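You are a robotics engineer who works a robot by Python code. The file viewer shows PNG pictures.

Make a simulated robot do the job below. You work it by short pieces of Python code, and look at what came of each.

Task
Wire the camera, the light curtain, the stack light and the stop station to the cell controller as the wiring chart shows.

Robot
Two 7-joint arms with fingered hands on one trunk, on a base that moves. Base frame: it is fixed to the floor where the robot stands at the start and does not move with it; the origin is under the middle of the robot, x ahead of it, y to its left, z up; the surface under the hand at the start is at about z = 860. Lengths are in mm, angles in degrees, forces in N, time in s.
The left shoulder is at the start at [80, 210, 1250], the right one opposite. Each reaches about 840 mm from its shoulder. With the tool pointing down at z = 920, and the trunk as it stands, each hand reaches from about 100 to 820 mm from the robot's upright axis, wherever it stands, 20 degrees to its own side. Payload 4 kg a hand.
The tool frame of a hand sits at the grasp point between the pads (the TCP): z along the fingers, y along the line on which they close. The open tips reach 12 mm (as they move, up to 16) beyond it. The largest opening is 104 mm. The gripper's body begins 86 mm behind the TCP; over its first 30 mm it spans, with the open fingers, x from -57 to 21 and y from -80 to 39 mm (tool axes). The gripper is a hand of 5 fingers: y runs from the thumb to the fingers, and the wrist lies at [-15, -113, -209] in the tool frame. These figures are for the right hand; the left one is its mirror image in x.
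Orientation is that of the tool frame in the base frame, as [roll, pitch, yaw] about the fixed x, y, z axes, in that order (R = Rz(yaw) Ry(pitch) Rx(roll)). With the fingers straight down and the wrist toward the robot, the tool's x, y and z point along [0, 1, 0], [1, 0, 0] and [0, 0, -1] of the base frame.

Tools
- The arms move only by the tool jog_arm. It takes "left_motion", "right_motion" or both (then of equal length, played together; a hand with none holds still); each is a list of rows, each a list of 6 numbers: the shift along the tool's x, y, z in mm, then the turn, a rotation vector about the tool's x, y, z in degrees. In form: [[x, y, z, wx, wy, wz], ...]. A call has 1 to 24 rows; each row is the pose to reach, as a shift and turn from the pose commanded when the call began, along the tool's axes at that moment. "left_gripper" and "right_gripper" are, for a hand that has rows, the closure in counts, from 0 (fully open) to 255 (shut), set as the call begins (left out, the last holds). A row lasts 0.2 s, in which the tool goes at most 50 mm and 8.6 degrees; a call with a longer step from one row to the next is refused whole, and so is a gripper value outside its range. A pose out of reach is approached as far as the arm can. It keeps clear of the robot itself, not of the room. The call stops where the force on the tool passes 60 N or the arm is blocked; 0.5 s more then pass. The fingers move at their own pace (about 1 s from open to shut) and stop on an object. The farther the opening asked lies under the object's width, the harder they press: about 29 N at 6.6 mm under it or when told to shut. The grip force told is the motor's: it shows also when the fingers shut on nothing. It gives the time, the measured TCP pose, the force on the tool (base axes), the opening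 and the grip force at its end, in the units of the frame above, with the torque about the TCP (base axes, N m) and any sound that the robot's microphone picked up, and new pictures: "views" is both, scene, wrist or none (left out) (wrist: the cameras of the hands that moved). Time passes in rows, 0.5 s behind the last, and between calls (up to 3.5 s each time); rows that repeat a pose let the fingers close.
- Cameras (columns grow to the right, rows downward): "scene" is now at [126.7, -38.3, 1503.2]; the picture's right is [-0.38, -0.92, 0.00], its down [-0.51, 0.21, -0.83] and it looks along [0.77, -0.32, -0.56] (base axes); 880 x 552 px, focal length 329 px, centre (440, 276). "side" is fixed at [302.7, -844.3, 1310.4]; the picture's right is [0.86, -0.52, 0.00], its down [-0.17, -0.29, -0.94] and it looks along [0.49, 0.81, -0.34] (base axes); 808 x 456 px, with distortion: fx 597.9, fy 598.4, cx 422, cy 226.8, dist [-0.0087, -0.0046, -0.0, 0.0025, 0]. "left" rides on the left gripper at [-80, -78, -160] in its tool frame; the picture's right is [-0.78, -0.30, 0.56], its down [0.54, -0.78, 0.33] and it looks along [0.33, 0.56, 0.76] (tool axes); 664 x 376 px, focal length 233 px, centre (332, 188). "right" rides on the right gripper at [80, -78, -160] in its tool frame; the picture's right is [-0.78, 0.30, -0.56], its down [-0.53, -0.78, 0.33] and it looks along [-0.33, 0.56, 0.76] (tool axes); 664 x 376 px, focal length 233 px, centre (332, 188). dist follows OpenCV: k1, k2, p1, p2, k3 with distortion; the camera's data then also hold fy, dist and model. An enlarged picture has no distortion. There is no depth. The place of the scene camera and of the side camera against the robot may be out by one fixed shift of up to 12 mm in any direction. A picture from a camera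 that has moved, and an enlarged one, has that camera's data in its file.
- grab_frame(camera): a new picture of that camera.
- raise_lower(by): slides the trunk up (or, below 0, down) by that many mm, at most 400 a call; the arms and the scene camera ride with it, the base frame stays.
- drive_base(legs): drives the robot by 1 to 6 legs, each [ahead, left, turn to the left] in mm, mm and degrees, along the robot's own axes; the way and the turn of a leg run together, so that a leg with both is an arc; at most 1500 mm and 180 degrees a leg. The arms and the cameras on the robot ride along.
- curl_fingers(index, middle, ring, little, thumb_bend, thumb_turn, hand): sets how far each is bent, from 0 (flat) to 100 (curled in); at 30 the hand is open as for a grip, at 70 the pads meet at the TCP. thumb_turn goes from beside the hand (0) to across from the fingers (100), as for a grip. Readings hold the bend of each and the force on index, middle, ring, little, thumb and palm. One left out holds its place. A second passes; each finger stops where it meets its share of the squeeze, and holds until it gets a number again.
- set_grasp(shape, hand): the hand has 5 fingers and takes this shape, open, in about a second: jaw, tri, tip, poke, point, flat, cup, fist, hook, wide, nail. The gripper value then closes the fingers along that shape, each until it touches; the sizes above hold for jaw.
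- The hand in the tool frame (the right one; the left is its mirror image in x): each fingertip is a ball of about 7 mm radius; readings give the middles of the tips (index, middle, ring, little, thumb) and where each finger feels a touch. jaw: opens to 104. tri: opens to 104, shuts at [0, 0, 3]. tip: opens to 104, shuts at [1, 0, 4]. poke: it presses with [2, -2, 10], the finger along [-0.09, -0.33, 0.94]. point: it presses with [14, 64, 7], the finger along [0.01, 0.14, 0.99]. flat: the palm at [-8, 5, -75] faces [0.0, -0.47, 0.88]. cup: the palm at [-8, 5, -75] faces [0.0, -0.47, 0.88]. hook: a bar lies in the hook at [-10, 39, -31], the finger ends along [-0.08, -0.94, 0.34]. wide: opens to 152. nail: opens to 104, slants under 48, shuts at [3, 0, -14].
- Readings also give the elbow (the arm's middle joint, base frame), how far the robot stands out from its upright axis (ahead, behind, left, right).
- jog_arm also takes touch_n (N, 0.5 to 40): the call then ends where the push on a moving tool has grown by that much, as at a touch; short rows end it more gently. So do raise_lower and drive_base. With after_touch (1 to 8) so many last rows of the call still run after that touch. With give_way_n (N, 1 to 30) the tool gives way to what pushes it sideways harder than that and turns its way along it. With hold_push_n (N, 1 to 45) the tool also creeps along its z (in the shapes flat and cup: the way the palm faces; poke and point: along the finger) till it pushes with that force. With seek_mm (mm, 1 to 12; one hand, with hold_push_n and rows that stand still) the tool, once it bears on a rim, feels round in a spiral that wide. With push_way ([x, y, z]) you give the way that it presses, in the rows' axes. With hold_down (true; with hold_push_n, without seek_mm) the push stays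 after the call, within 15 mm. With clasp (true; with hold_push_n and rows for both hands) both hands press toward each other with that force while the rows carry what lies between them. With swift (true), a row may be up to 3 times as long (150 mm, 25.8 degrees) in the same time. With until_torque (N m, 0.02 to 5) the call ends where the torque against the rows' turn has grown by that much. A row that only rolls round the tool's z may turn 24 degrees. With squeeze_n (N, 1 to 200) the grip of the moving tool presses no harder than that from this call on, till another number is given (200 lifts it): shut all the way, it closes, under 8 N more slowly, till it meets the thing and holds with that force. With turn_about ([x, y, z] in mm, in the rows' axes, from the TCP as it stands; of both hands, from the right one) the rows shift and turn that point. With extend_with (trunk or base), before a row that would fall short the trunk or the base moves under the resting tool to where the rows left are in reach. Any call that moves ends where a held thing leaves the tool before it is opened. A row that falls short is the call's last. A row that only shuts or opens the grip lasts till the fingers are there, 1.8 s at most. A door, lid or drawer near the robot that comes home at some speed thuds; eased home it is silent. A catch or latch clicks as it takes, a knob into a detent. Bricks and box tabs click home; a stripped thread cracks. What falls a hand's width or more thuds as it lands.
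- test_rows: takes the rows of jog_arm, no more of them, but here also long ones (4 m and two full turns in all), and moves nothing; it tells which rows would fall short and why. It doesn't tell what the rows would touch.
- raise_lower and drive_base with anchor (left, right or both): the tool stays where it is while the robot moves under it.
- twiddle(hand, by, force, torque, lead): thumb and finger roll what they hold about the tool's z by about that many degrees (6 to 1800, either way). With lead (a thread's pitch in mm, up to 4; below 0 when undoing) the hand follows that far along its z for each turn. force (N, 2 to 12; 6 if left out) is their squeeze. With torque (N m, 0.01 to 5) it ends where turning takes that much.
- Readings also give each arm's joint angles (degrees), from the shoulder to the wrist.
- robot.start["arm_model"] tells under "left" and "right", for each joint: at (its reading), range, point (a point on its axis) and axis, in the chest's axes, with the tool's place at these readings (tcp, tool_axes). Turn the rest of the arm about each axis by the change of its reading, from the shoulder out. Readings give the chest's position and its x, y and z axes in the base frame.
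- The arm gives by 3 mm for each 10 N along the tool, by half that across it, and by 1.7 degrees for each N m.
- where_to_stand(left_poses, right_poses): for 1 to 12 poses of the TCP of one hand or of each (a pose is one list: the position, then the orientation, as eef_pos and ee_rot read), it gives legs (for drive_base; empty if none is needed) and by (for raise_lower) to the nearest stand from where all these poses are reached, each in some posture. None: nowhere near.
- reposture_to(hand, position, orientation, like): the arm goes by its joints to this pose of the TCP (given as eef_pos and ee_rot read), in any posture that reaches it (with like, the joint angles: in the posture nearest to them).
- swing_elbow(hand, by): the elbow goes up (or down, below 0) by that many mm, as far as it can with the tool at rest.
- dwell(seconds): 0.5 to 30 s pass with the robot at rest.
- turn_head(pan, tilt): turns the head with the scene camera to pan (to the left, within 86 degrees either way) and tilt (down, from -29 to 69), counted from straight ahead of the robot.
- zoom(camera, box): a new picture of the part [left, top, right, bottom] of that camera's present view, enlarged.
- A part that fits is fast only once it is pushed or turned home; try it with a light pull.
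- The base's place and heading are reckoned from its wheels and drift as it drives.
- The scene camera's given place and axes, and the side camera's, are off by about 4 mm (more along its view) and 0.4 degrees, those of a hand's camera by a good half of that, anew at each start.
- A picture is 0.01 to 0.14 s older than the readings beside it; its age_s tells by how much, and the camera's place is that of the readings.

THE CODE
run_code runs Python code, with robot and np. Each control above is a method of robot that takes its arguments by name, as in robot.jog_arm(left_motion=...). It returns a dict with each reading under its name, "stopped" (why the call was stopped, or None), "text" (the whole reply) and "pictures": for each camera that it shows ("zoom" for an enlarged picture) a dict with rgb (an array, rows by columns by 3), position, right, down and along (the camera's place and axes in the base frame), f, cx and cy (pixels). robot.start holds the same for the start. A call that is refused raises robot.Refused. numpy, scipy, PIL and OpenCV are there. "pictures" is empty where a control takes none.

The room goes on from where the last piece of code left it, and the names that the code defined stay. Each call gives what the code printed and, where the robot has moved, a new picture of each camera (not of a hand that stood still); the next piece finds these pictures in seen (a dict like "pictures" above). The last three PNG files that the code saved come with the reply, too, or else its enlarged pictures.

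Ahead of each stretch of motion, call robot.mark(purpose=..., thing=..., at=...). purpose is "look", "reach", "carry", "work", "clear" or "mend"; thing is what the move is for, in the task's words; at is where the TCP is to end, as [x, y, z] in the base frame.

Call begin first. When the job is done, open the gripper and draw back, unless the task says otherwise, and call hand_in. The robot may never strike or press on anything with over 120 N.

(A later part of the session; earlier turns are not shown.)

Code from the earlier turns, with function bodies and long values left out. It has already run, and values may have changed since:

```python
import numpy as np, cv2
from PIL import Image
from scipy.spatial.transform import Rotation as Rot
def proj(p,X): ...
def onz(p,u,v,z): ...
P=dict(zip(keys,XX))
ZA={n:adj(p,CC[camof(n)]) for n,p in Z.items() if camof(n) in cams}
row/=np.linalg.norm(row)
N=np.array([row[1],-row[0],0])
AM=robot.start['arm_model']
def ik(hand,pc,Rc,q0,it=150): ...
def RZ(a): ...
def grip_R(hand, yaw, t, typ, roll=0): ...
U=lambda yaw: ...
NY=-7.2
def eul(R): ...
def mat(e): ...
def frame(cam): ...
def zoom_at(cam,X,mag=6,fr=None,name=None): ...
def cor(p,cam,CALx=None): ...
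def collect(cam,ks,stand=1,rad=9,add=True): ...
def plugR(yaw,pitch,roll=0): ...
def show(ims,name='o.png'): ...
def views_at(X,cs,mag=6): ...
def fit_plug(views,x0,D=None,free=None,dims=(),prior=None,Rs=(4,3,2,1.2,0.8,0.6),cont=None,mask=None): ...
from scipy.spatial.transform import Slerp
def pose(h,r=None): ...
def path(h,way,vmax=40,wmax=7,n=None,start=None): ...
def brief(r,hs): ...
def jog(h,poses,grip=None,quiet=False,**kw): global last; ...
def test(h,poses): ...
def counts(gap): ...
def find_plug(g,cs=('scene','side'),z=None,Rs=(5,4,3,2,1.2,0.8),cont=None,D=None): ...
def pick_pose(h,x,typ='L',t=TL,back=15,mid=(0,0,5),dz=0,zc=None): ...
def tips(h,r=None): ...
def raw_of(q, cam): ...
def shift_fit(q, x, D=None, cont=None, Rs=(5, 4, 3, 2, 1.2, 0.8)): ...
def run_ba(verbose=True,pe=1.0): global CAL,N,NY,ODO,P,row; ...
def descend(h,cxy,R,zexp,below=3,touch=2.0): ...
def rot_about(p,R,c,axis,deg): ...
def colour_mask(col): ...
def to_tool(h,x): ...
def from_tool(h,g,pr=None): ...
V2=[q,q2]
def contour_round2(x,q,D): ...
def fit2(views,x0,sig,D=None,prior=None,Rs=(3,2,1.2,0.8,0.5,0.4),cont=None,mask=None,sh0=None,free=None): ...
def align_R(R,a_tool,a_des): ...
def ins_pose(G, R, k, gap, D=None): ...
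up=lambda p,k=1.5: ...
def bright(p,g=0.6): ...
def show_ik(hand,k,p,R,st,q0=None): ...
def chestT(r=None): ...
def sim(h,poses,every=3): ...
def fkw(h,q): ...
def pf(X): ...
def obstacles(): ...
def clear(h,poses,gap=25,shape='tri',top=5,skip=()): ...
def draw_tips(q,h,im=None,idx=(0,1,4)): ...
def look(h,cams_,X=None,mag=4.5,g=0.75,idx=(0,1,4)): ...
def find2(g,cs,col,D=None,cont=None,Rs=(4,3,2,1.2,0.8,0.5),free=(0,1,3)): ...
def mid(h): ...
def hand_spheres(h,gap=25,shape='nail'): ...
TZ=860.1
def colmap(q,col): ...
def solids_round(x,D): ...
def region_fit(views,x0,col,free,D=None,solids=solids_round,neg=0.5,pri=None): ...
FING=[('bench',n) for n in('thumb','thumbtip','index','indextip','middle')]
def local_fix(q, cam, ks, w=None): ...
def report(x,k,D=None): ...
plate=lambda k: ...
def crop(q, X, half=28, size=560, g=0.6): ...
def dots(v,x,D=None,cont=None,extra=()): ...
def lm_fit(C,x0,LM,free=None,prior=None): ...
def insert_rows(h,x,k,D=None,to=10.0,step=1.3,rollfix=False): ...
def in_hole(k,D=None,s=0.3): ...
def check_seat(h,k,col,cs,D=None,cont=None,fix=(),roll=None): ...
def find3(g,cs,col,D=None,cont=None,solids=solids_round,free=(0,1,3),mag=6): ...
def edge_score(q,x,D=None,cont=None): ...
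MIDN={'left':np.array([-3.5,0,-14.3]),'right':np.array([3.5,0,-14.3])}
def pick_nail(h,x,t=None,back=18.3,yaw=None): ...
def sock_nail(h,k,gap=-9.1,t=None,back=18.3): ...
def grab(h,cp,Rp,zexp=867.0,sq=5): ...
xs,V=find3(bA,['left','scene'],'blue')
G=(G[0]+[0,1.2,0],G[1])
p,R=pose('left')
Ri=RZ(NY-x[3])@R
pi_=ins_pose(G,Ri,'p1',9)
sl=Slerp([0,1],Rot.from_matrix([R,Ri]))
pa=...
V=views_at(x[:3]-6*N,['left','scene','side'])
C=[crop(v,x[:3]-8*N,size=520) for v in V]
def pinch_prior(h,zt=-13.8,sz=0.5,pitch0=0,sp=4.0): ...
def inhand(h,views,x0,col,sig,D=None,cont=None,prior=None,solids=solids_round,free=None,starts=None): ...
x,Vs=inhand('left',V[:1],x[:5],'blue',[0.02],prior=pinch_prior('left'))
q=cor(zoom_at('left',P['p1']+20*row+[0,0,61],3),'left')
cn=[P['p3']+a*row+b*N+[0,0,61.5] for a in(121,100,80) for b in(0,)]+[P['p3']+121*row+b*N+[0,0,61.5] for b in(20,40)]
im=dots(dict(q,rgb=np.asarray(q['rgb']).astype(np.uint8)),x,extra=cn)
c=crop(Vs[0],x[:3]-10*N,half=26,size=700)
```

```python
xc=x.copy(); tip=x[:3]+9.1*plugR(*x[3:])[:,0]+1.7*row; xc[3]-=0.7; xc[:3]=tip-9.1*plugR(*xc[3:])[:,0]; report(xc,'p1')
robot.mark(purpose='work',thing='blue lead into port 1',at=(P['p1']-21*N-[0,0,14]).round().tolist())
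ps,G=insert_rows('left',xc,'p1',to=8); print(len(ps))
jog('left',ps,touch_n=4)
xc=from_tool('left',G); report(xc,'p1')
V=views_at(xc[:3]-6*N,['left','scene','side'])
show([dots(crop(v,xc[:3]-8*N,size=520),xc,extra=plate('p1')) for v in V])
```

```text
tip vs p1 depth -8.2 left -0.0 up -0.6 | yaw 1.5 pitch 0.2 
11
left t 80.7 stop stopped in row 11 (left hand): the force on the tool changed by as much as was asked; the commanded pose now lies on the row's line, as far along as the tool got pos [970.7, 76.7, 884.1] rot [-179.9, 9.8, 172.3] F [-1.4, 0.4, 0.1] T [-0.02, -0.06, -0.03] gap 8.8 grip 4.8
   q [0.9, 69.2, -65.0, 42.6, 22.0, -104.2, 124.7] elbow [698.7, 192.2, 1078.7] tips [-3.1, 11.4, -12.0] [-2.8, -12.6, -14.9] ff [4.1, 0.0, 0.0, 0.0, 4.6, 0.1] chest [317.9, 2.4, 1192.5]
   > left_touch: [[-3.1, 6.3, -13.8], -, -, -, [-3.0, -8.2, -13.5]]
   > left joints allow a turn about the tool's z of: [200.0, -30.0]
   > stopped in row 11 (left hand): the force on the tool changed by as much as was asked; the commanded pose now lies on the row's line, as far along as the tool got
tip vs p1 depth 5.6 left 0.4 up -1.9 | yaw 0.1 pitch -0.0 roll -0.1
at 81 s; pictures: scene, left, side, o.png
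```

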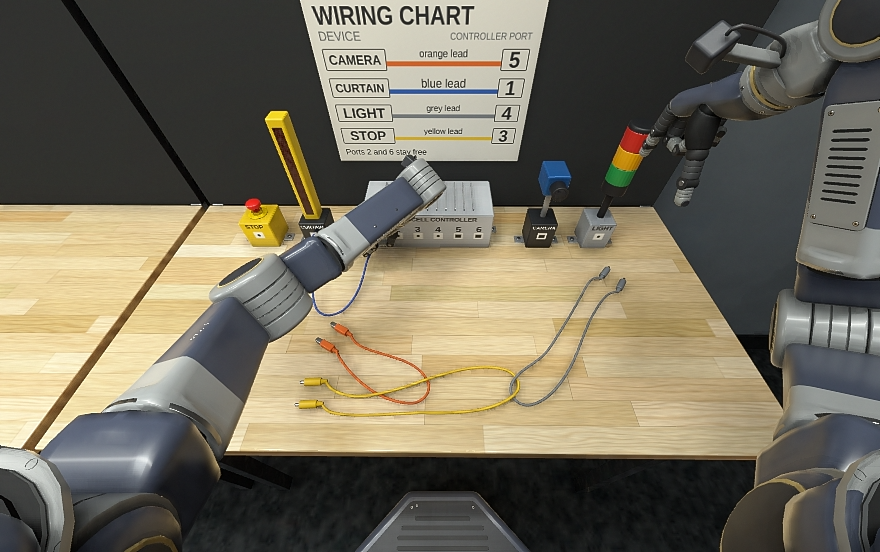

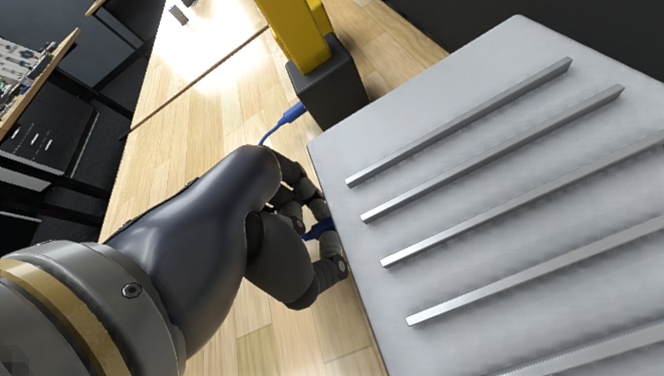

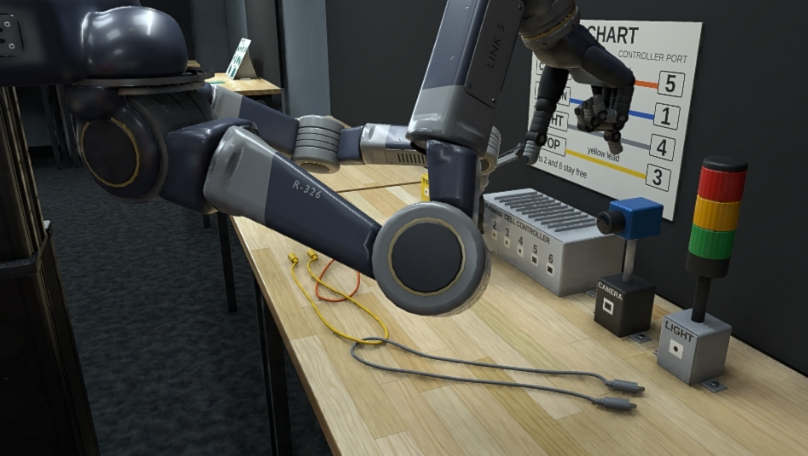

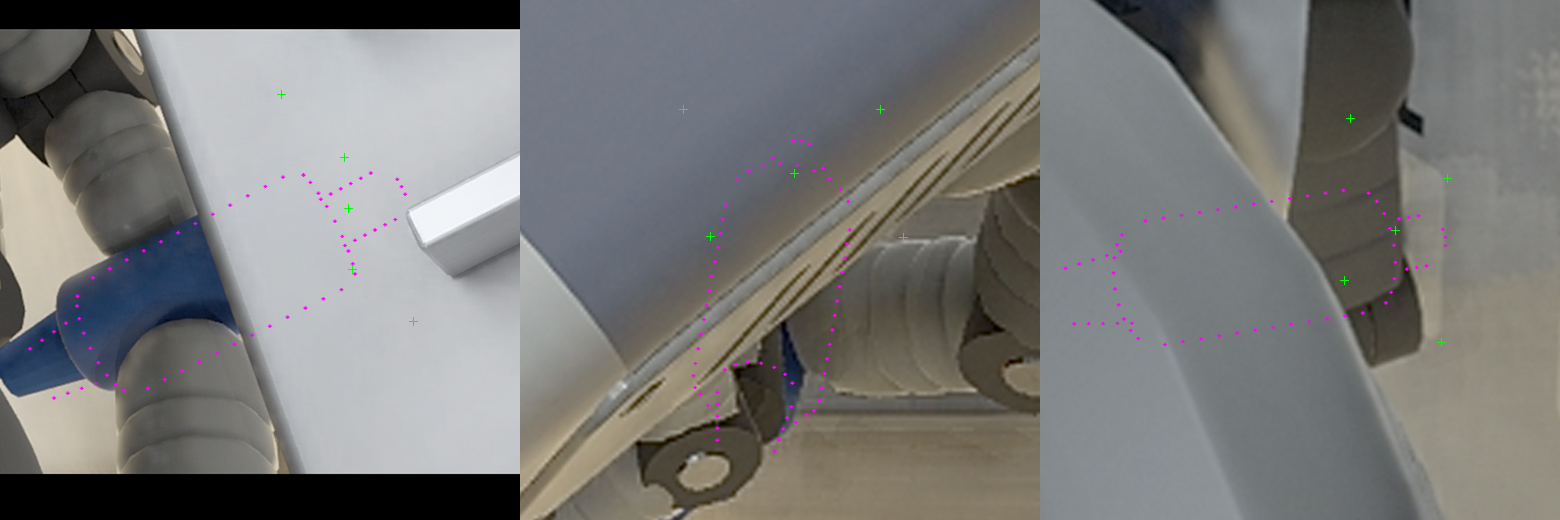

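```python
def press(h,d=(0,0,0),n=9,sq=15,F=14):
    p,R=pose(h); return jog(h,[(p+np.array(d,float),R)]*n,grip=255,squeeze_n=sq,hold_push_n=F,push_way=[float(v) for v in R.T@N])
def tug(h,n=6,F=3):
    p,R=pose(h); return jog(h,[(p,R)]*n,hold_push_n=F,push_way=[float(v) for v in R.T@-N])
press('left',[0,0,1.3])
xc=from_tool('left',G); report(xc,'p1')
V=check_seat('left','p1','blue',['left','scene','side'])
```

```text
left t 83.0 stop None pos [976.6, 76.3, 886.0] rot [-180.0, 9.7, 172.5] F [-12.5, 3.3, 0.4] T [-0.02, -0.16, -0.01] gap 7.8 grip 15.0
   q [-0.5, 70.2, -64.6, 39.1, 22.2, -102.9, 123.8] elbow [698.5, 183.5, 1084.3] tips [-4.0, 10.2, -14.4] [-0.4, -11.5, -16.4] ff [12.1, 0.0, 0.0, 0.0, 12.2, 0.0] chest [316.2, 2.5, 1192.2]
   > left_mean force: [-9.81, 2.32, 0.12]
   > left_touch: [[-3.2, 5.9, -14.1], -, -, -, [-1.6, -7.2, -14.9]]
   > right_mean force: [0.12, 0.0, 0.03]
   > left joints allow a turn about the tool's z of: [200.0, -20.0]
tip vs p1 depth 11.6 left 0.8 up -0.0 | yaw 0.3 pitch -0.1 roll 0.0
at 83 s; pictures: scene, left, side, o.png
```

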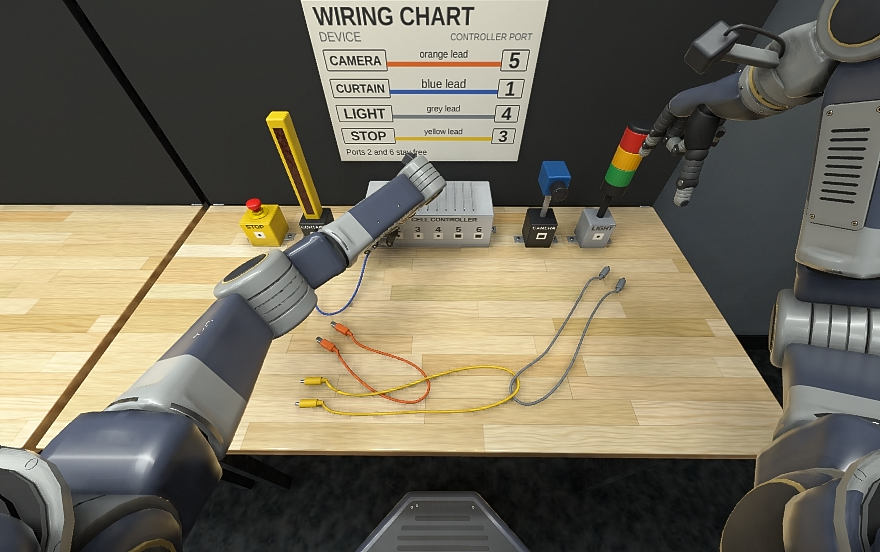

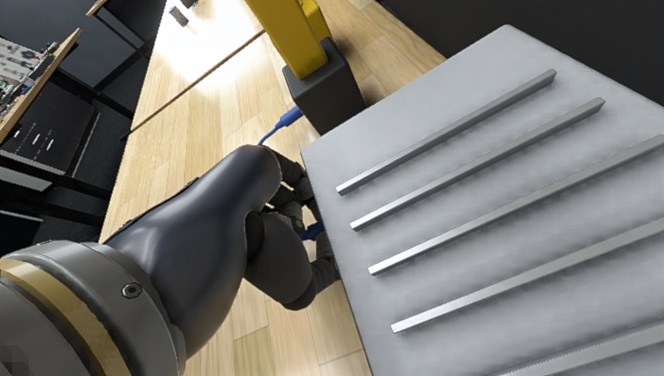

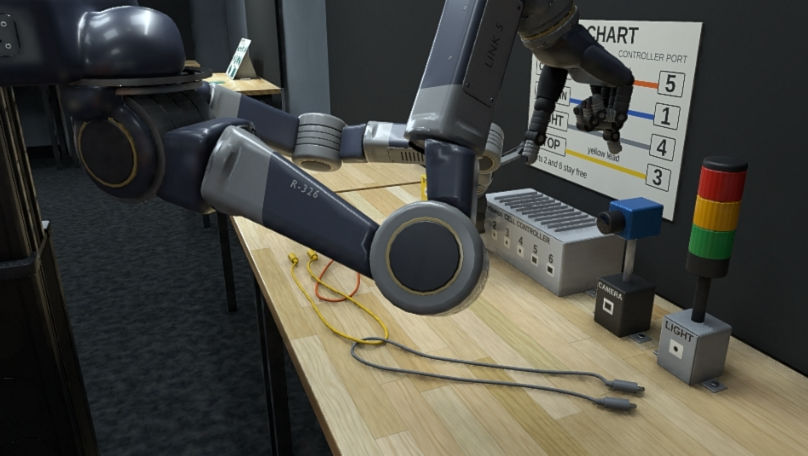

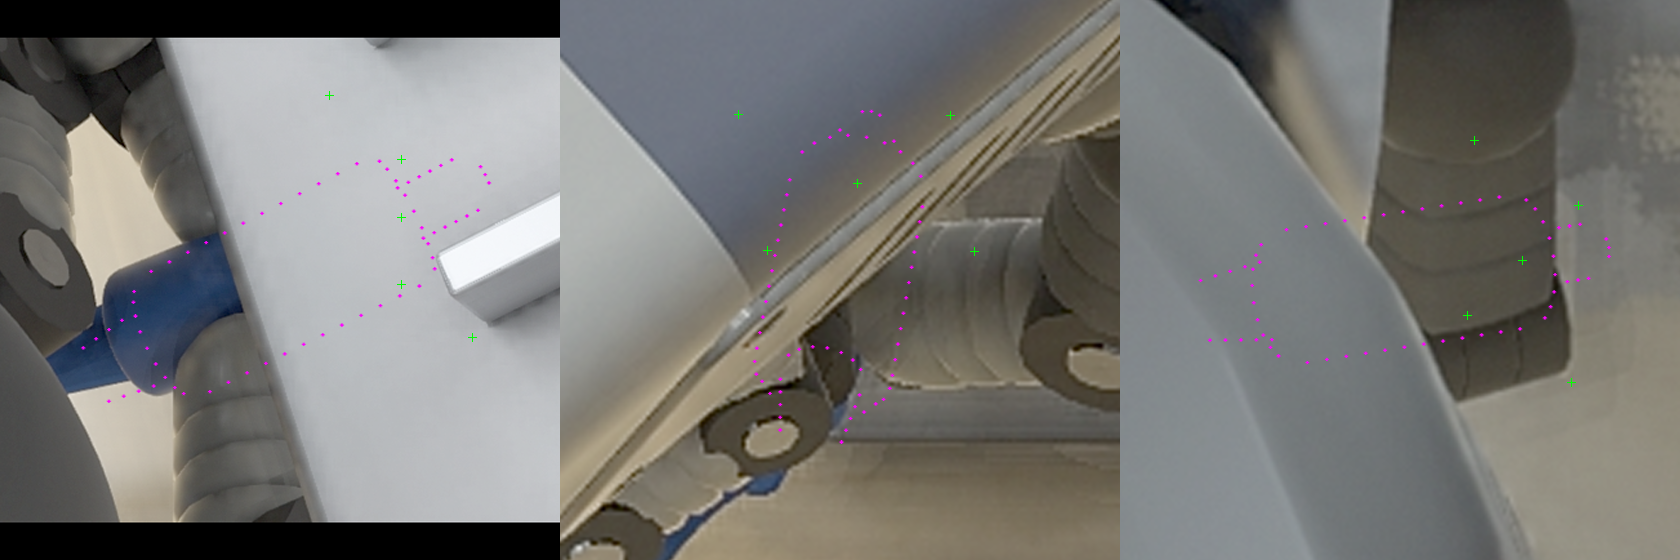

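```python
press('left',-2.6*row,n=8)
xc=from_tool('left',G); report(xc,'p1')
V=check_seat('left','p1','blue',['left','scene','side'])
```

```text
left t 84.9 stop None pos [980.0, 73.6, 885.7] rot [180.0, 9.7, 172.6] F [-11.4, 2.5, -0.7] T [-0.06, -0.17, 0.02] gap 7.9 grip 15.8
   q [-1.7, 70.8, -64.3, 36.9, 22.2, -101.9, 123.5] elbow [700.3, 177.2, 1087.5] tips [-4.0, 10.2, -14.4] [-1.6, -11.5, -16.0] ff [12.8, 0.0, 0.1, 0.1, 11.6, 0.1] chest [316.3, 2.5, 1192.3]
   > left_mean force: [-10.25, 2.68, -0.25]
   > left_touch: [[-2.8, 5.7, -13.9], -, -, -, [-1.5, -6.8, -15.4]]
   > right_mean force: [0.24, -0.2, -0.15]
   > left joints allow a turn about the tool's z of: [200.0, -20.0]
   > heard: snap
tip vs p1 depth 15.3 left -1.4 up -0.3 | yaw 0.4 pitch -0.1 roll 0.0
at 85 s; pictures: scene, left, side, o.png
```

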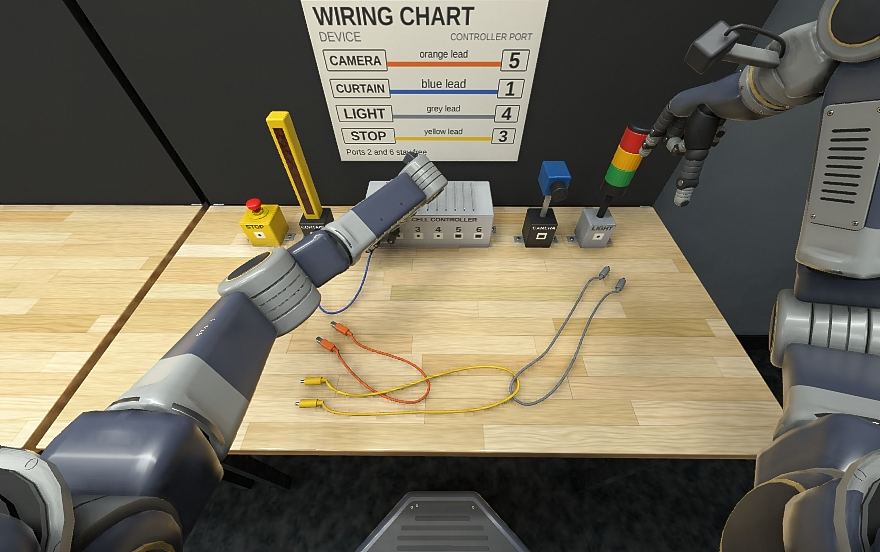

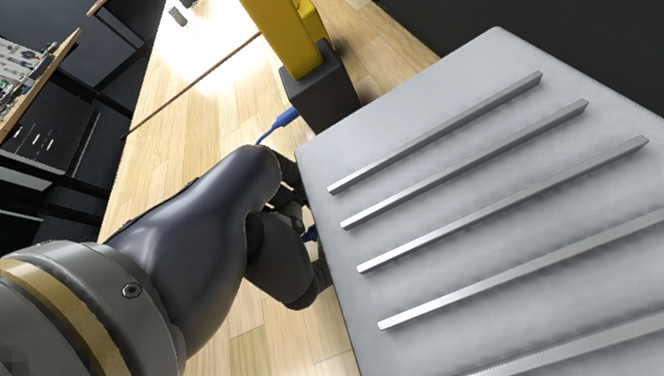

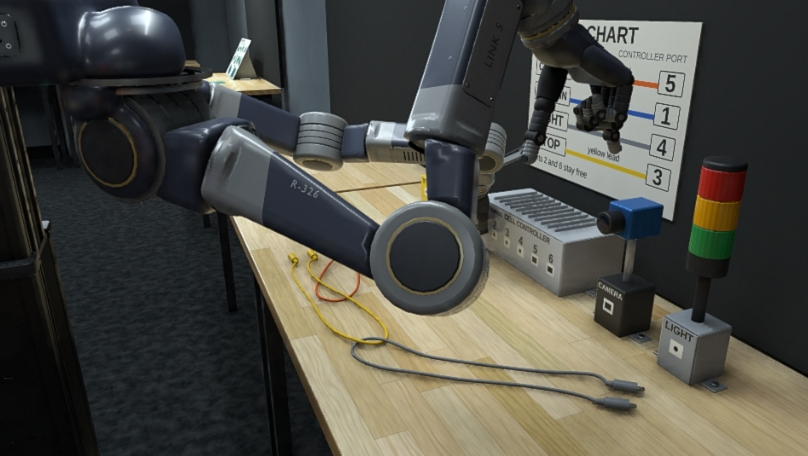

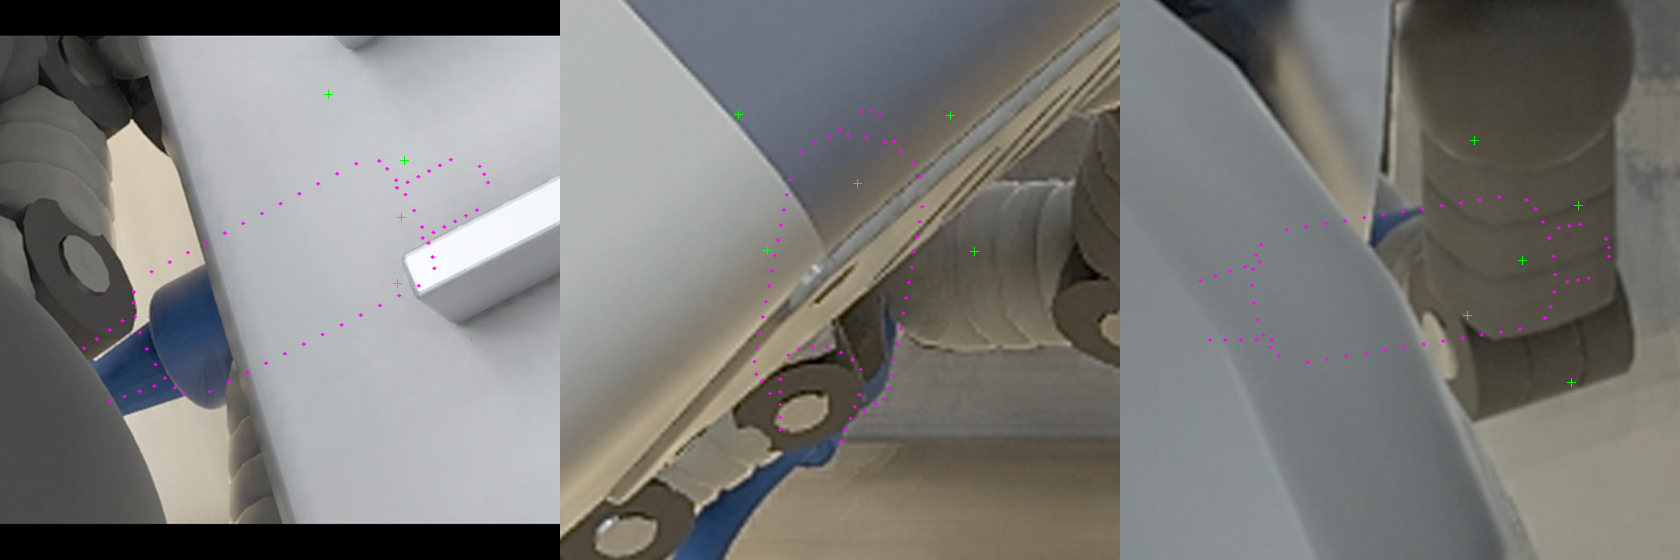

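```python
tug('left')
V=check_seat('left','p1','blue',['left','scene'])
# hand geometry from the earlier pictures of the fingertip pinch
p_,R_=np.array([717.9,-203.5,908.6]),mat([-177.2,-50.9,37.4]); qq=V2[1]
im=cv2.resize(bright(qq)['rgb'],None,fx=1.6,fy=1.6,interpolation=cv2.INTER_CUBIC)
for y in(10,20,30,40,50):
    for z in range(10,-101,-10):
        u=proj(qq,p_+R_@[-8,y,z])*1.6; cv2.circle(im,(int(u[0]),int(u[1])),2,(0,255,0) if y!=40 else (255,0,0),-1)
        if y==50: cv2.putText(im,str(z),(int(u[0])+4,int(u[1])),0,0.45,(200,0,0),1)
Image.fromarray(im).save('h1.png')
```

```text
left t 86.3 stop None pos [975.1, 73.3, 886.8] rot [-179.9, 9.9, 172.3] F [4.5, -0.6, -0.1] T [-0.02, 0.1, -0.05] gap 7.3 grip 15.2
   q [-0.2, 69.8, -64.3, 40.7, 21.7, -103.6, 124.1] elbow [695.4, 186.0, 1079.8] tips [-3.9, 8.7, -14.2] [-5.0, -13.0, -14.8] ff [12.1, 0.0, 0.1, 0.0, 12.2, 0.0] chest [319.5, 3.1, 1192.1]
   > left_mean force: [0.76, 0.89, -0.47]
   > left_touch: [[-3.8, 5.5, -14.0], -, -, -, [-5.1, -8.4, -13.9]]
   > right_mean force: [0.03, 0.24, -0.06]
   > left joints allow a turn about the tool's z of: [200.0, -20.0]
at 86 s; pictures: scene, left, side, o.png, h1.png
```

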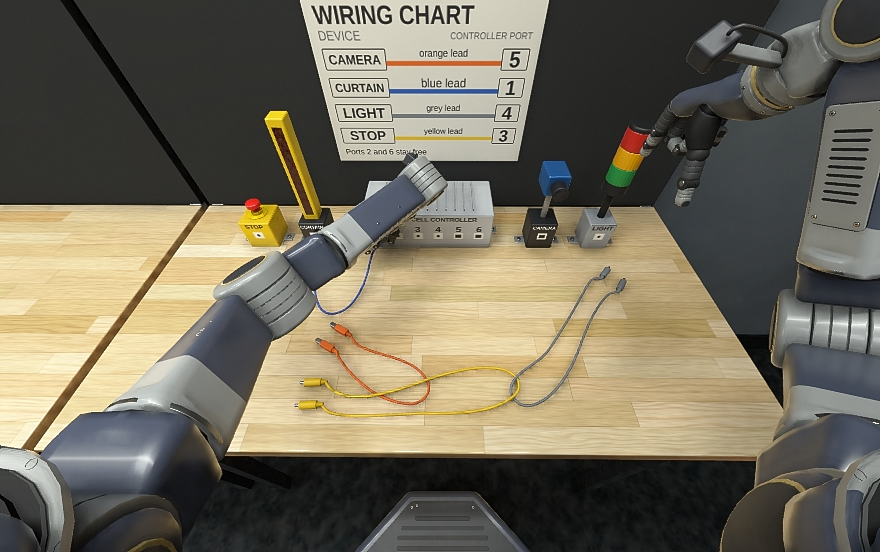

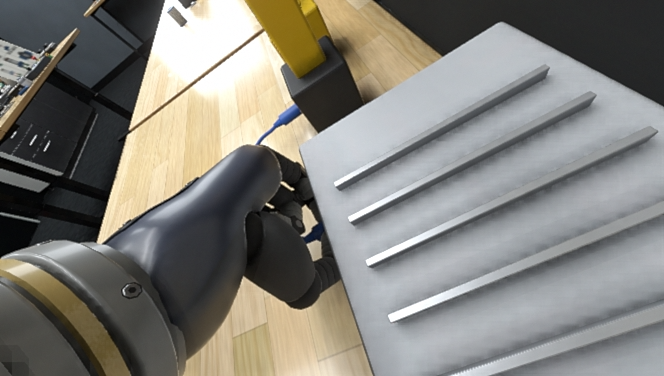

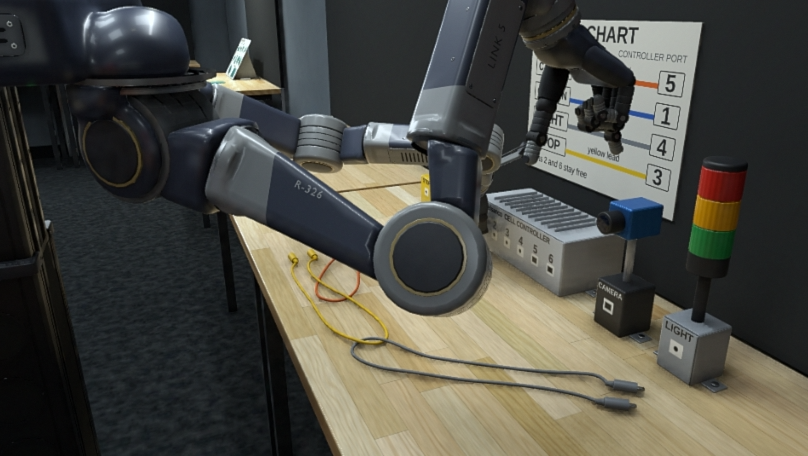

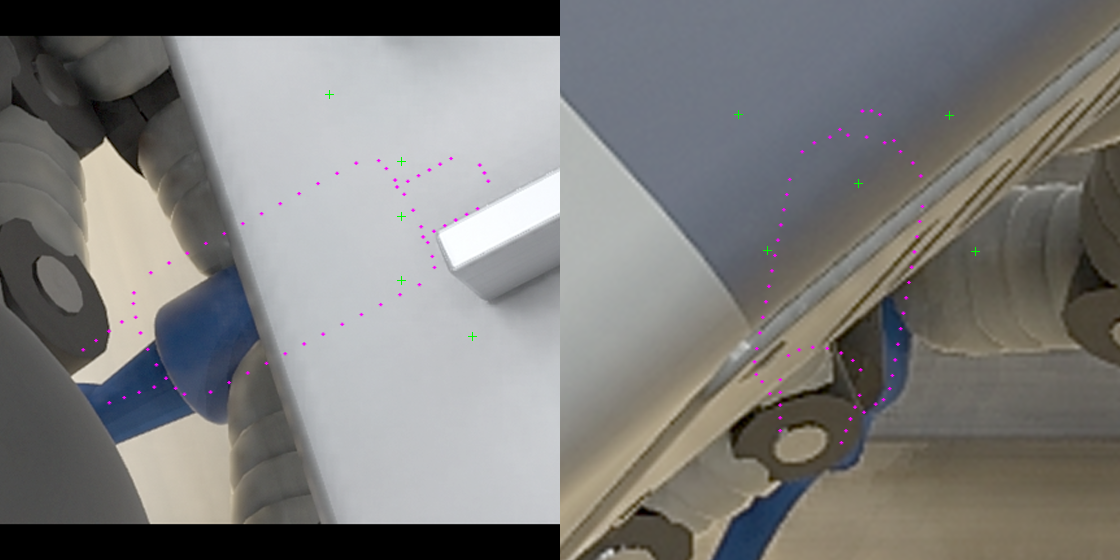

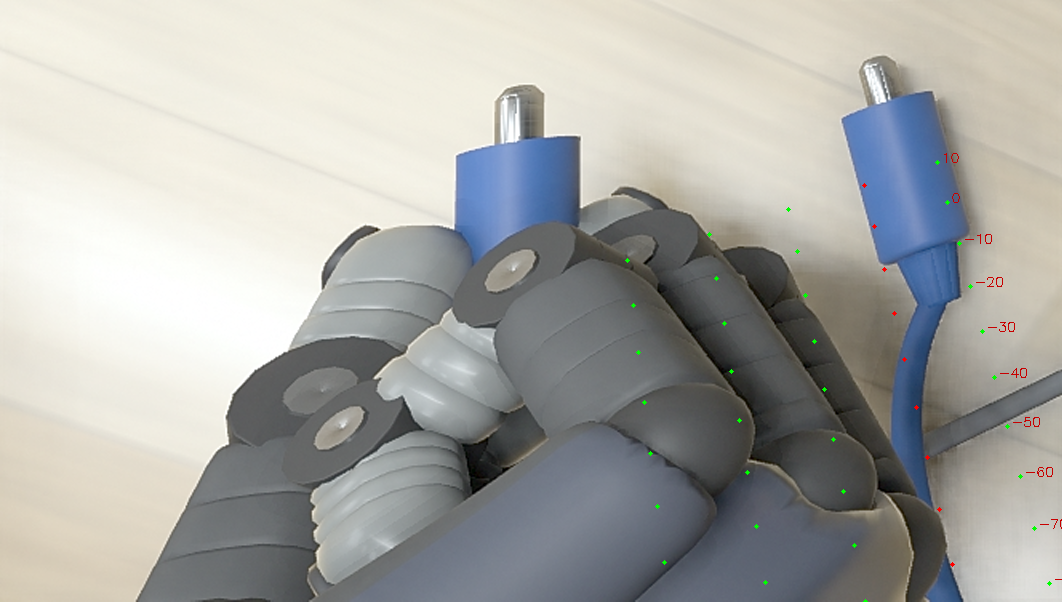

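```python
DO=dict(w=15.,h=12.,lb=26.,sw=12.,sh=7.8,lp=12.,lk=9.8,rk1=4.1,rk2=2.8,rb=7.)
# box plug: local x along the pin, y the wide way, z the narrow way; roll 0 = as in the socket
def box_edges(x,q,s0,s1,hw,hh,r,n,pid,ends=(1,1)):
    c=np.array(x[:3]); Rm=plugR(*x[3:]); cam=Rm.T@(q['position']-c); pts=[];nr=[];ids=[]
    vis=lambda ax,sg,pos:sg*(cam[ax]-pos)>0
    half=[None,hw,hh]
    for sy in(-1,1):
        for sz in(-1,1):
            sil=vis(1,sy,sy*hw)!=vis(2,sz,sz*hh)
            v=cam[1:]-[sy*hw,sz*hh]; nn=np.array([-v[1],v[0]]); nn/=np.linalg.norm(nn); nn*=np.sign(nn@[sy,sz])
            for s in np.linspace(s0+1.5,s1-1.5,n):
                pts.append([s,sy*(hw-r)+r*nn[0],sz*(hh-r)+r*nn[1]]); nr.append([0,nn[0],nn[1]]); ids.append(pid if sil else -1)
    for e,(sx,s) in zip(ends,((-1,s0),(1,s1))):
        for ax in(1,2):
            for sg in(-1,1):
                sil=e and vis(0,sx,s)!=vis(ax,sg,sg*half[ax]); o=3-ax
                v=np.array([cam[0]-s,cam[ax]-sg*half[ax]]); nn=np.array([-v[1],v[0]]); nn/=np.linalg.norm(nn); nn*=np.sign(nn@[sx,sg])
                for t in np.linspace(-0.7,0.7,4):
                    p_=[0,0,0]; n_=[0,0,0]; p_[0]=s-sx*r+r*nn[0]; p_[ax]=sg*(half[ax]-r)+r*nn[1]; p_[o]=t*half[o]; n_[0]=nn[0]; n_[ax]=nn[1]
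                    pts.append(p_); nr.append(n_); ids.append((pid+1 if pid==3 else (1 if sx>0 else 2)) if sil else -1)
    return np.array(pts),np.array(nr),np.array(ids),cam
def seg_hits(P0,cam,lo,hi):
    d=cam-P0; d=np.where(np.abs(d)<1e-9,1e-9,d); t0=(np.array(lo)-P0)/d; t1=(np.array(hi)-P0)/d
    a=np.minimum(t0,t1).max(1); b=np.maximum(t0,t1).min(1); return (b>a)&(b>1e-4)
def contour_box(x,q,D):
    c=np.array(x[:3]); Rm=plugR(*x[3:])
    p1,n1,i1,cam=box_edges(x,q,-D['lb'],0,D['w']/2,D['h']/2,1.2,10,0)
    p2,n2,i2,_=box_edges(x,q,0,D['lp']-0.8,D['sw']/2,D['sh']/2,0.2,5,3,ends=(0,1))
    i2=np.where(seg_hits(p2,cam,[-D['lb'],-D['w']/2,-D['h']/2],[0,D['w']/2,D['h']/2]),-1,i2)
    i1=np.where(seg_hits(p1,cam,[0.3,-D['sw']/2,-D['sh']/2],[D['lp'],D['sw']/2,D['sh']/2])|seg_hits(p1,cam,[-D['lb']-9,-3.3,-3.3],[-D['lb']-0.3,3.3,3.3]),-1,i1)
    return c+np.vstack([p1,p2])@Rm.T,np.vstack([n1,n2])@Rm.T,np.r_[i1,i2]
def solids_box(x,D):
    c=np.array(x[:3]); Rm=plugR(*x[3:]); th=np.linspace(0,2*np.pi,16,endpoint=False); circ=np.c_[0*th,np.cos(th),np.sin(th)]
    B=np.array([[s,a*(D['w']/2-0.4),b*(D['h']/2-0.4)] for s in(-0.3,-D['lb']+0.3) for a in(-1,1) for b in(-1,1)])
    return [c+B@Rm.T,c+np.vstack([circ*D['rk1']+[-D['lb'],0,0],circ*D['rk2']+[-D['lb']-D['lk'],0,0]])@Rm.T],None
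def corners_box(x,D):
    c=np.array(x[:3]); Rm=plugR(*x[3:]); return [c+Rm@[D['lp'],a*D['sw']/2,b*D['sh']/2] for a in(-1,1) for b in(-1,1)]
# sizes from the start pictures (three views of plug B), each view free to shift
Vo=[ZA['o_scene'],ZA['o_left'],ZA['o_side']]; Vo=[dict(v) for v in Vo]
x0=np.array([746.5,180.5,869.3,57,0,90]); D=dict(DO)
for it in range(4):
    x0,Vs,sh,sd=fit2(Vo,x0,[1,1,1],D=D,cont=contour_box,mask=colour_mask('orange'),Rs=(1.5,1,0.6) if it<2 else (0.6,0.4),free=[0,1,2,3]); Vo=Vs
    x0,D,e=fit_plug(Vo,x0,D=D,free=[0,1,2,3],dims=('w','h','lb','sw','sh','lp'),Rs=(1.2,0.8) if it<2 else (0.5,),cont=contour_box,mask=colour_mask('orange'))
    print(np.round(x0,1),{k:round(float(v),1) for k,v in D.items()})
show([dots(crop(v,x0[:3]-10*U(57),half=28,size=520,g=0.9),x0,D=D,cont=contour_box) for v in Vo])
```

```text
[747.9 182.3 868.1  53.    0.   90. ] {'w': 13.7, 'h': 11.4, 'lb': 27.3, 'sw': 12.8, 'sh': 7.2, 'lp': 12.8, 'lk': 9.8, 'rk1': 4.1, 'rk2': 2.8, 'rb': 7.0}
[747.7 182.1 868.7  52.9   0.   90. ] {'w': 13.5, 'h': 11.5, 'lb': 27.4, 'sw': 11.8, 'sh': 7.6, 'lp': 12.8, 'lk': 9.8, 'rk1': 4.1, 'rk2': 2.8, 'rb': 7.0}
[747.6 182.  868.9  52.9   0.   90. ] {'w': 13.5, 'h': 11.5, 'lb': 27.3, 'sw': 11.7, 'sh': 7.6, 'lp': 12.9, 'lk': 9.8, 'rk1': 4.1, 'rk2': 2.8, 'rb': 7.0}
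[747.5 182.  868.9  52.9   0.   90. ] {'w': 13.5, 'h': 11.5, 'lb': 27.3, 'sw': 11.7, 'sh': 7.6, 'lp': 12.9, 'lk': 9.8, 'rk1': 4.1, 'rk2': 2.8, 'rb': 7.0}
at 86 s; pictures: o.png
```

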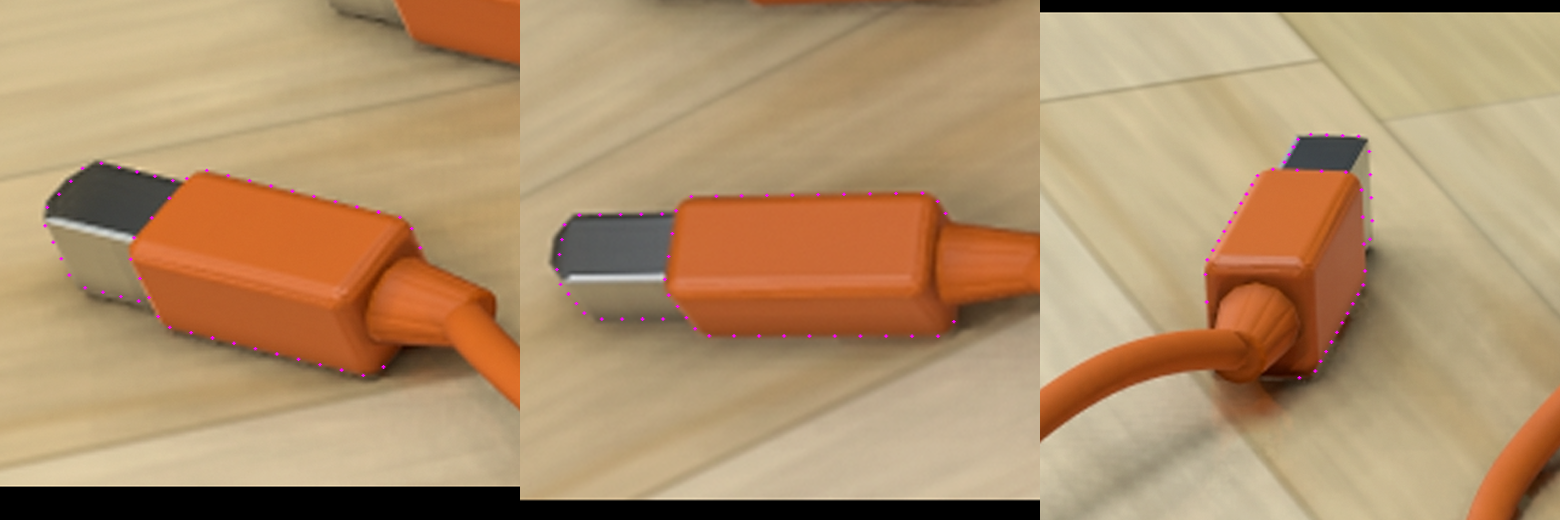

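```python
DO.update(w=13.5,h=11.5,lb=27.4,sw=11.7,sh=7.6,lp=12.9)
RX=lambda a:Rot.from_euler('x',a,degrees=True).as_matrix()
def tip_R(yaw,t,roll=0,phi=8): return grip_R('right',yaw,t,'I',roll)@RX(-phi)
MIDT=np.array([0,-0.5,3.5])
def T_(k,c,R,m): return ('right',k,np.array(c,float)-R@m,R)
nR=lambda yaw:grip_R('right',yaw,10,'I')
TK=[T_('oA',[772,150,869],tip_R(53,38),MIDT),T_('camH',P['cam']-10*N,tip_R(NY,38,90),MIDT),T_('oB',[745,100,869],tip_R(112,43),MIDT),T_('p5H',P['p5']-10*N,tip_R(NY,43,90),MIDT),
 T_('p5V',P['p5']-13*N,nR(NY),MIDN['right']),T_('gA',[845,-416,867],nR(-49),MIDN['right']),T_('p4',P['p4']-13*N,nR(NY),MIDN['right']),T_('gB',[812,-440,867],nR(-49),MIDN['right']),
 T_('light',P['light']-13*N,nR(NY),MIDN['right']),T_('yA',[672,190,867],nR(85),MIDN['right']),T_('p3',P['p3']-13*N,nR(NY),MIDN['right']),T_('yB',[634,193,867],nR(85),MIDN['right']),T_('stop',P['stop']-13*N,nR(NY),MIDN['right'])]
def margin(hand,p,R,st,seeds):
    bx,by,h,zc=st; pc=RZ(-h)@(np.array(p,float)-[bx,by,zc]); Rc=RZ(-h)@R; rg=np.array(AM[hand]['range']); best=None
    for q0 in seeds:
        q,e,er,pts=ik(hand,pc,Rc,q0,it=70); m=np.minimum(q-rg[:,0],rg[:,1]-q).min() if e<1 and er<0.5 else -1
        if best is None or m>best[0]: best=(m,q,pts)
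    return best
seeds=[[10,65,-65,50,20,-100,115],[-10,60,20,60,-50,-95,100]]
for st in[(385,150,-7,1190),(420,150,-7,1190),(420,100,-7,1190),(370,130,8,1190),(330,400,28,1190)]:
    print(st,' '.join('%s:%d'%(k,margin(h,p,R,st,seeds)[0]) for h,k,p,R in TK))
```

```text
(385, 150, -7, 1190) oA:34 camH:29 oB:34 p5H:34 p5V:23 gA:25 p4:21 gB:27 light:38 yA:20 p3:19 yB:17 stop:-1
(420, 150, -7, 1190) oA:31 camH:26 oB:28 p5H:31 p5V:23 gA:26 p4:21 gB:28 light:37 yA:17 p3:20 yB:13 stop:-1
(420, 100, -7, 1190) oA:27 camH:26 oB:29 p5H:33 p5V:21 gA:25 p4:20 gB:26 light:33 yA:14 p3:17 yB:9 stop:-1
(370, 130, 8, 1190) oA:31 camH:23 oB:28 p5H:29 p5V:24 gA:27 p4:23 gB:29 light:38 yA:17 p3:21 yB:12 stop:-1
(330, 400, 28, 1190) oA:19 camH:-1 oB:-1 p5H:19 p5V:41 gA:-1 p4:38 gB:-1 light:-1 yA:9 p3:35 yB:7 stop:19
at 86 s; pictures: none, as the robot has not moved
```

```python
def release(h,gap=25):
    p,R=pose(h)
    jog(h,[(p+0.8*N,R)]*2+[(p+[0,0,5],R),(p+[0,0,14]-4*N,R),(p+[0,0,24]-14*N,R)],grip=counts(gap),quiet=True)
park=np.array([755,290,1030.]); Rpark=grip_R('left',-90,10,'I')
robot.mark(purpose='clear',thing='blue lead, plug in port 1',at=park.tolist())
release('left')
p,R=pose('left'); sl=Slerp([0,1],Rot.from_matrix([R,Rpark]))
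pa=path('left',[(p*0.7+park*0.3+[0,-25,15],sl(0.25).as_matrix()),(park,Rpark)],vmax=42,wmax=8); clear('left',pa,25,'nail'); test('left',pa)
jog('left',pa)
robot.mark(purpose='reach',thing='orange lead, first plug',at=[770,147,872])
last=robot.drive_base(legs=[[55,156,0]]); brief(last,['left','right']); print(last['robot x, y, heading'])
```

```text
clear: [(28.3, 0, 'ctrl', 'index'), (28.6, 0, 'ctrl', 'thumb'), (30.3, 0, 'ctrl', 'indextip'), (61.6, 0, 'bench', 'indextip'), (61.6, 0, 'bench', 'thumbtip')]
every row is in reach
left fingertips at the last pose, as now bent (base frame): [[776.0, 291.0, 1045.0], [752.0, 307.0, 1075.0], [749.0, 324.0, 1080.0], [748.0, 337.0, 1085.0], [735.0, 290.0, 1046.0]]
left t 92.5 stop None pos [756.1, 291.5, 1029.4] rot [179.8, 10.4, 90.2] F [0.1, -0.5, 0.0] T [-0.01, 0.06, 0.0] gap 25.2 grip 0.1
   q [87.9, 61.3, -59.0, 120.2, 68.1, -91.4, 26.6] elbow [441.1, 463.0, 1041.2] tips [-1.8, 20.7, -14.0] [-3.2, -21.3, -15.0] ff [0.0, 0.0, 0.1, 0.1, 0.1, 0.0] chest [316.8, 3.6, 1193.2]
   > left joints allow a turn about the tool's z of: [150.0, -90.0]
left t 94.3 stop None pos [830.1, 439.9, 1029.8] rot [179.9, 10.4, 90.2] F [0.3, -0.6, -0.1] T [-0.01, -0.02, -0.02] gap 25.2 grip 0.0
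   q [87.9, 61.3, -59.0, 120.1, 68.0, -91.4, 26.6] elbow [517.1, 605.4, 1039.4] tips [-1.8, 20.7, -14.0] [-3.2, -21.3, -15.0] ff [0.0, 0.0, 0.0, 0.0, 0.1, 0.0] chest [392.4, 152.8, 1193.3]
right t 94.3 stop None pos [864.8, -209.6, 1161.7] rot [-179.7, 0.2, 83.2] F [0.8, 0.0, -0.8] T [0.0, -0.01, 0.01] gap 104.0 grip 0.0
   q [42.8, 77.3, -29.6, 93.6, 50.0, -115.4, 17.6] elbow [625.0, -295.6, 1108.7] tips [-0.4, 58.1, 1.8] [-0.1, -59.7, 1.7] ff [0.0, 0.0, 0.0, 0.0, 0.0, 0.0] chest [392.4, 152.8, 1193.3]
[389.1, 151.9, -6.8]
at 94 s; pictures: scene, right, left, side
```

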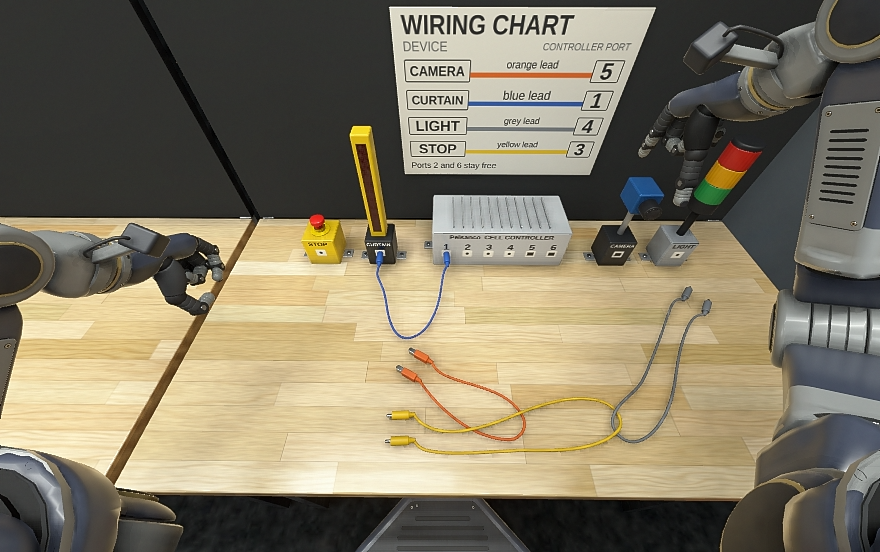

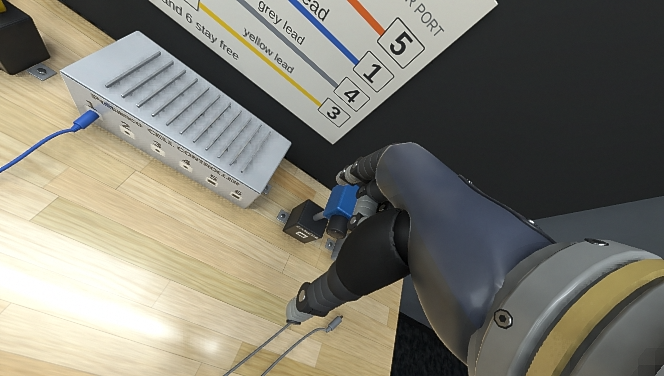

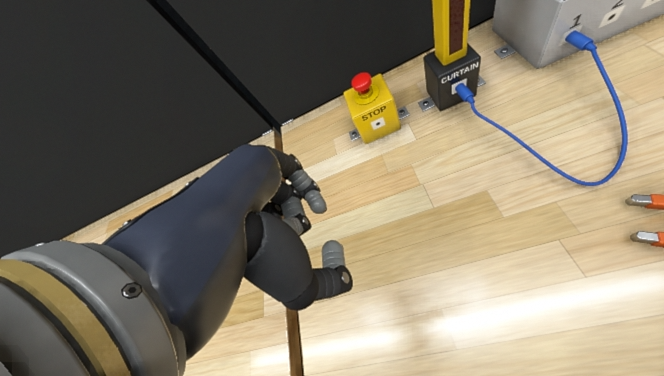

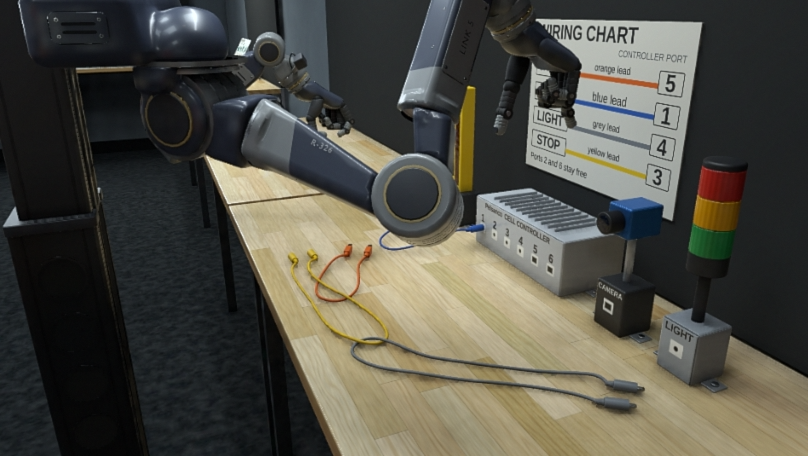

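```python
FREE=['p2','p3','p4','p5','p6','stop','cam','light']; STAND=2
for c in('scene','left','right'): collect(c,FREE,stand=2,rad=12)
run_ba()
ims=[]
for k,cs in(('curt',['scene','left']),('p1',['scene','left','side','right'])):
    for c in cs:
        v=cor(zoom_at(c,P[k]-14*N,6),c); ims.append(dots(crop(v,P[k]-14*N,half=30,size=400,g=0.8),np.r_[P[k],NY,0]))
Image.fromarray(np.vstack([np.hstack(ims[:3]),np.hstack(ims[3:])])).save('h1.png')
ZO=TZ+6.8+0.6
fs=cor(frame('scene'),'scene'); print(onz(fs,416,354,ZO),onz(fs,403,371,ZO))
xs,V=find3(np.r_[onz(fs,416,354,ZO),53,0,90],['scene','side'],'orange',D=DO,cont=contour_box,solids=solids_box); oA=xs[0]
```

```text
scene p2 area 37 off(left,up) [ 1.8 -0.4]
scene p3 area 37 off(left,up) [ 1.7 -0.3]
scene p4 area 38 off(left,up) [ 1.6 -0.3]
scene p5 area 127 off(left,up) [ 1.6 -0.3]
scene p6 area 128 off(left,up) [ 1.5 -0.2]
scene stop area 38 off(left,up) [ 2.3 -0.6]
scene cam area 127 off(left,up) [ 1.4 -0.1]
scene light area 38 off(left,up) [ 1.3 -0. ]
left p2 area 38 off(left,up) [-1.6 -0.2]
left stop area 37 off(left,up) [-0.5 -0.1]
right p2 area 39 off(left,up) [ 4.9 -5.7]
right p3 area 38 off(left,up) [ 4.3 -5.8]
right p4 area 38 off(left,up) [ 3.8 -5.8]
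right p5 area 129 off(left,up) [ 3.2 -5.8]
right p6 area 130 off(left,up) [ 2.7 -6. ]
right cam area 131 off(left,up) [ 0.9 -6.2]
right light none
cost 19.1 n 142 odo [[-0.43 -2.24  0.12]
 [ 0.88 -1.69  0.06]] NY -7.39
left [ 3.19  0.88 -1.06 -0.07 -0.    0.08]
right [ 1.57 -0.01  1.83  0.07 -0.15 -0.01]
scene [ 0.87  0.59 -5.85  0.01 -0.03  0.04]
shift [-5.53  8.66 -1.98]
side [-6.01 12.36 -1.6  -0.06 -0.07 -0.27]
  view scene [ 127.  -38. 1503.] [-0.2   0.34  0.14 -0.03  0.    0.04]
  view side [ 303. -844. 1310.] [ 0.04  0.01  0.02 -0.01 -0.01 -0.02]
  view right [ 436. -223. 1378.] [-0.01  0.2  -0.28  0.05  0.07  0.06]
  view left [ 463.  164. 1375.] [ 0.18 -0.54  0.05 -0.11 -0.04 -0.02]
  view scene [ 434.  -11. 1421.] [ 0.14 -0.18 -0.08  0.01 -0.01 -0.  ]
  view left [ 793.  111. 1320.] [-0.11  0.22 -0.2  -0.02  0.05  0.07]
  view right [ 721. -270. 1321.] [ 0.01 -0.06  0.01  0.05 -0.02  0.  ]
  view left [ 530. -258.  935.] [ 0.02  0.24  0.04  0.05 -0.02 -0.03]
  view left [ 722.  -58. 1044.] [-0.06 -0.21  0.22  0.06 -0.03 -0.06]
  view scene [ 507.  139. 1420.] [ 0.   -0.12 -0.09  0.01  0.02 -0.05]
  view left [ 754.  389. 1200.] [-0.08  0.47 -0.13  0.07  0.03  0.06]
  view right [ 796. -120. 1321.] [ 0.08 -0.36  0.31 -0.07 -0.04 -0.04]
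p1 [991.8  73.2 900.2]; p2 [985.8  27.6 900.2]; p3 [979.9 -18.  900.2]; p4 [974.  -63.6 900.2]; p5 [ 968.1 -109.2  900.2]; p6 [ 962.2 -154.8  900.2]; stop [1027.1  345.8  900.2]; curt [1010.4  217.   900.2]; cam [ 943.5 -298.7  900.2]; light [ 926.7 -427.7  900.2]; bB_c [ 715.2 -203.6  868. ]; 
[777.36669373 157.63499782 867.5       ] [747.4357172  182.87884525 867.5       ]
scene [779.  159.  867.5  53.1   0.   90. ] 5.0
side [777.9 158.2 867.5  52.9   0.   90. ] 5.1
at 94 s; pictures: h1.png, o.png
```

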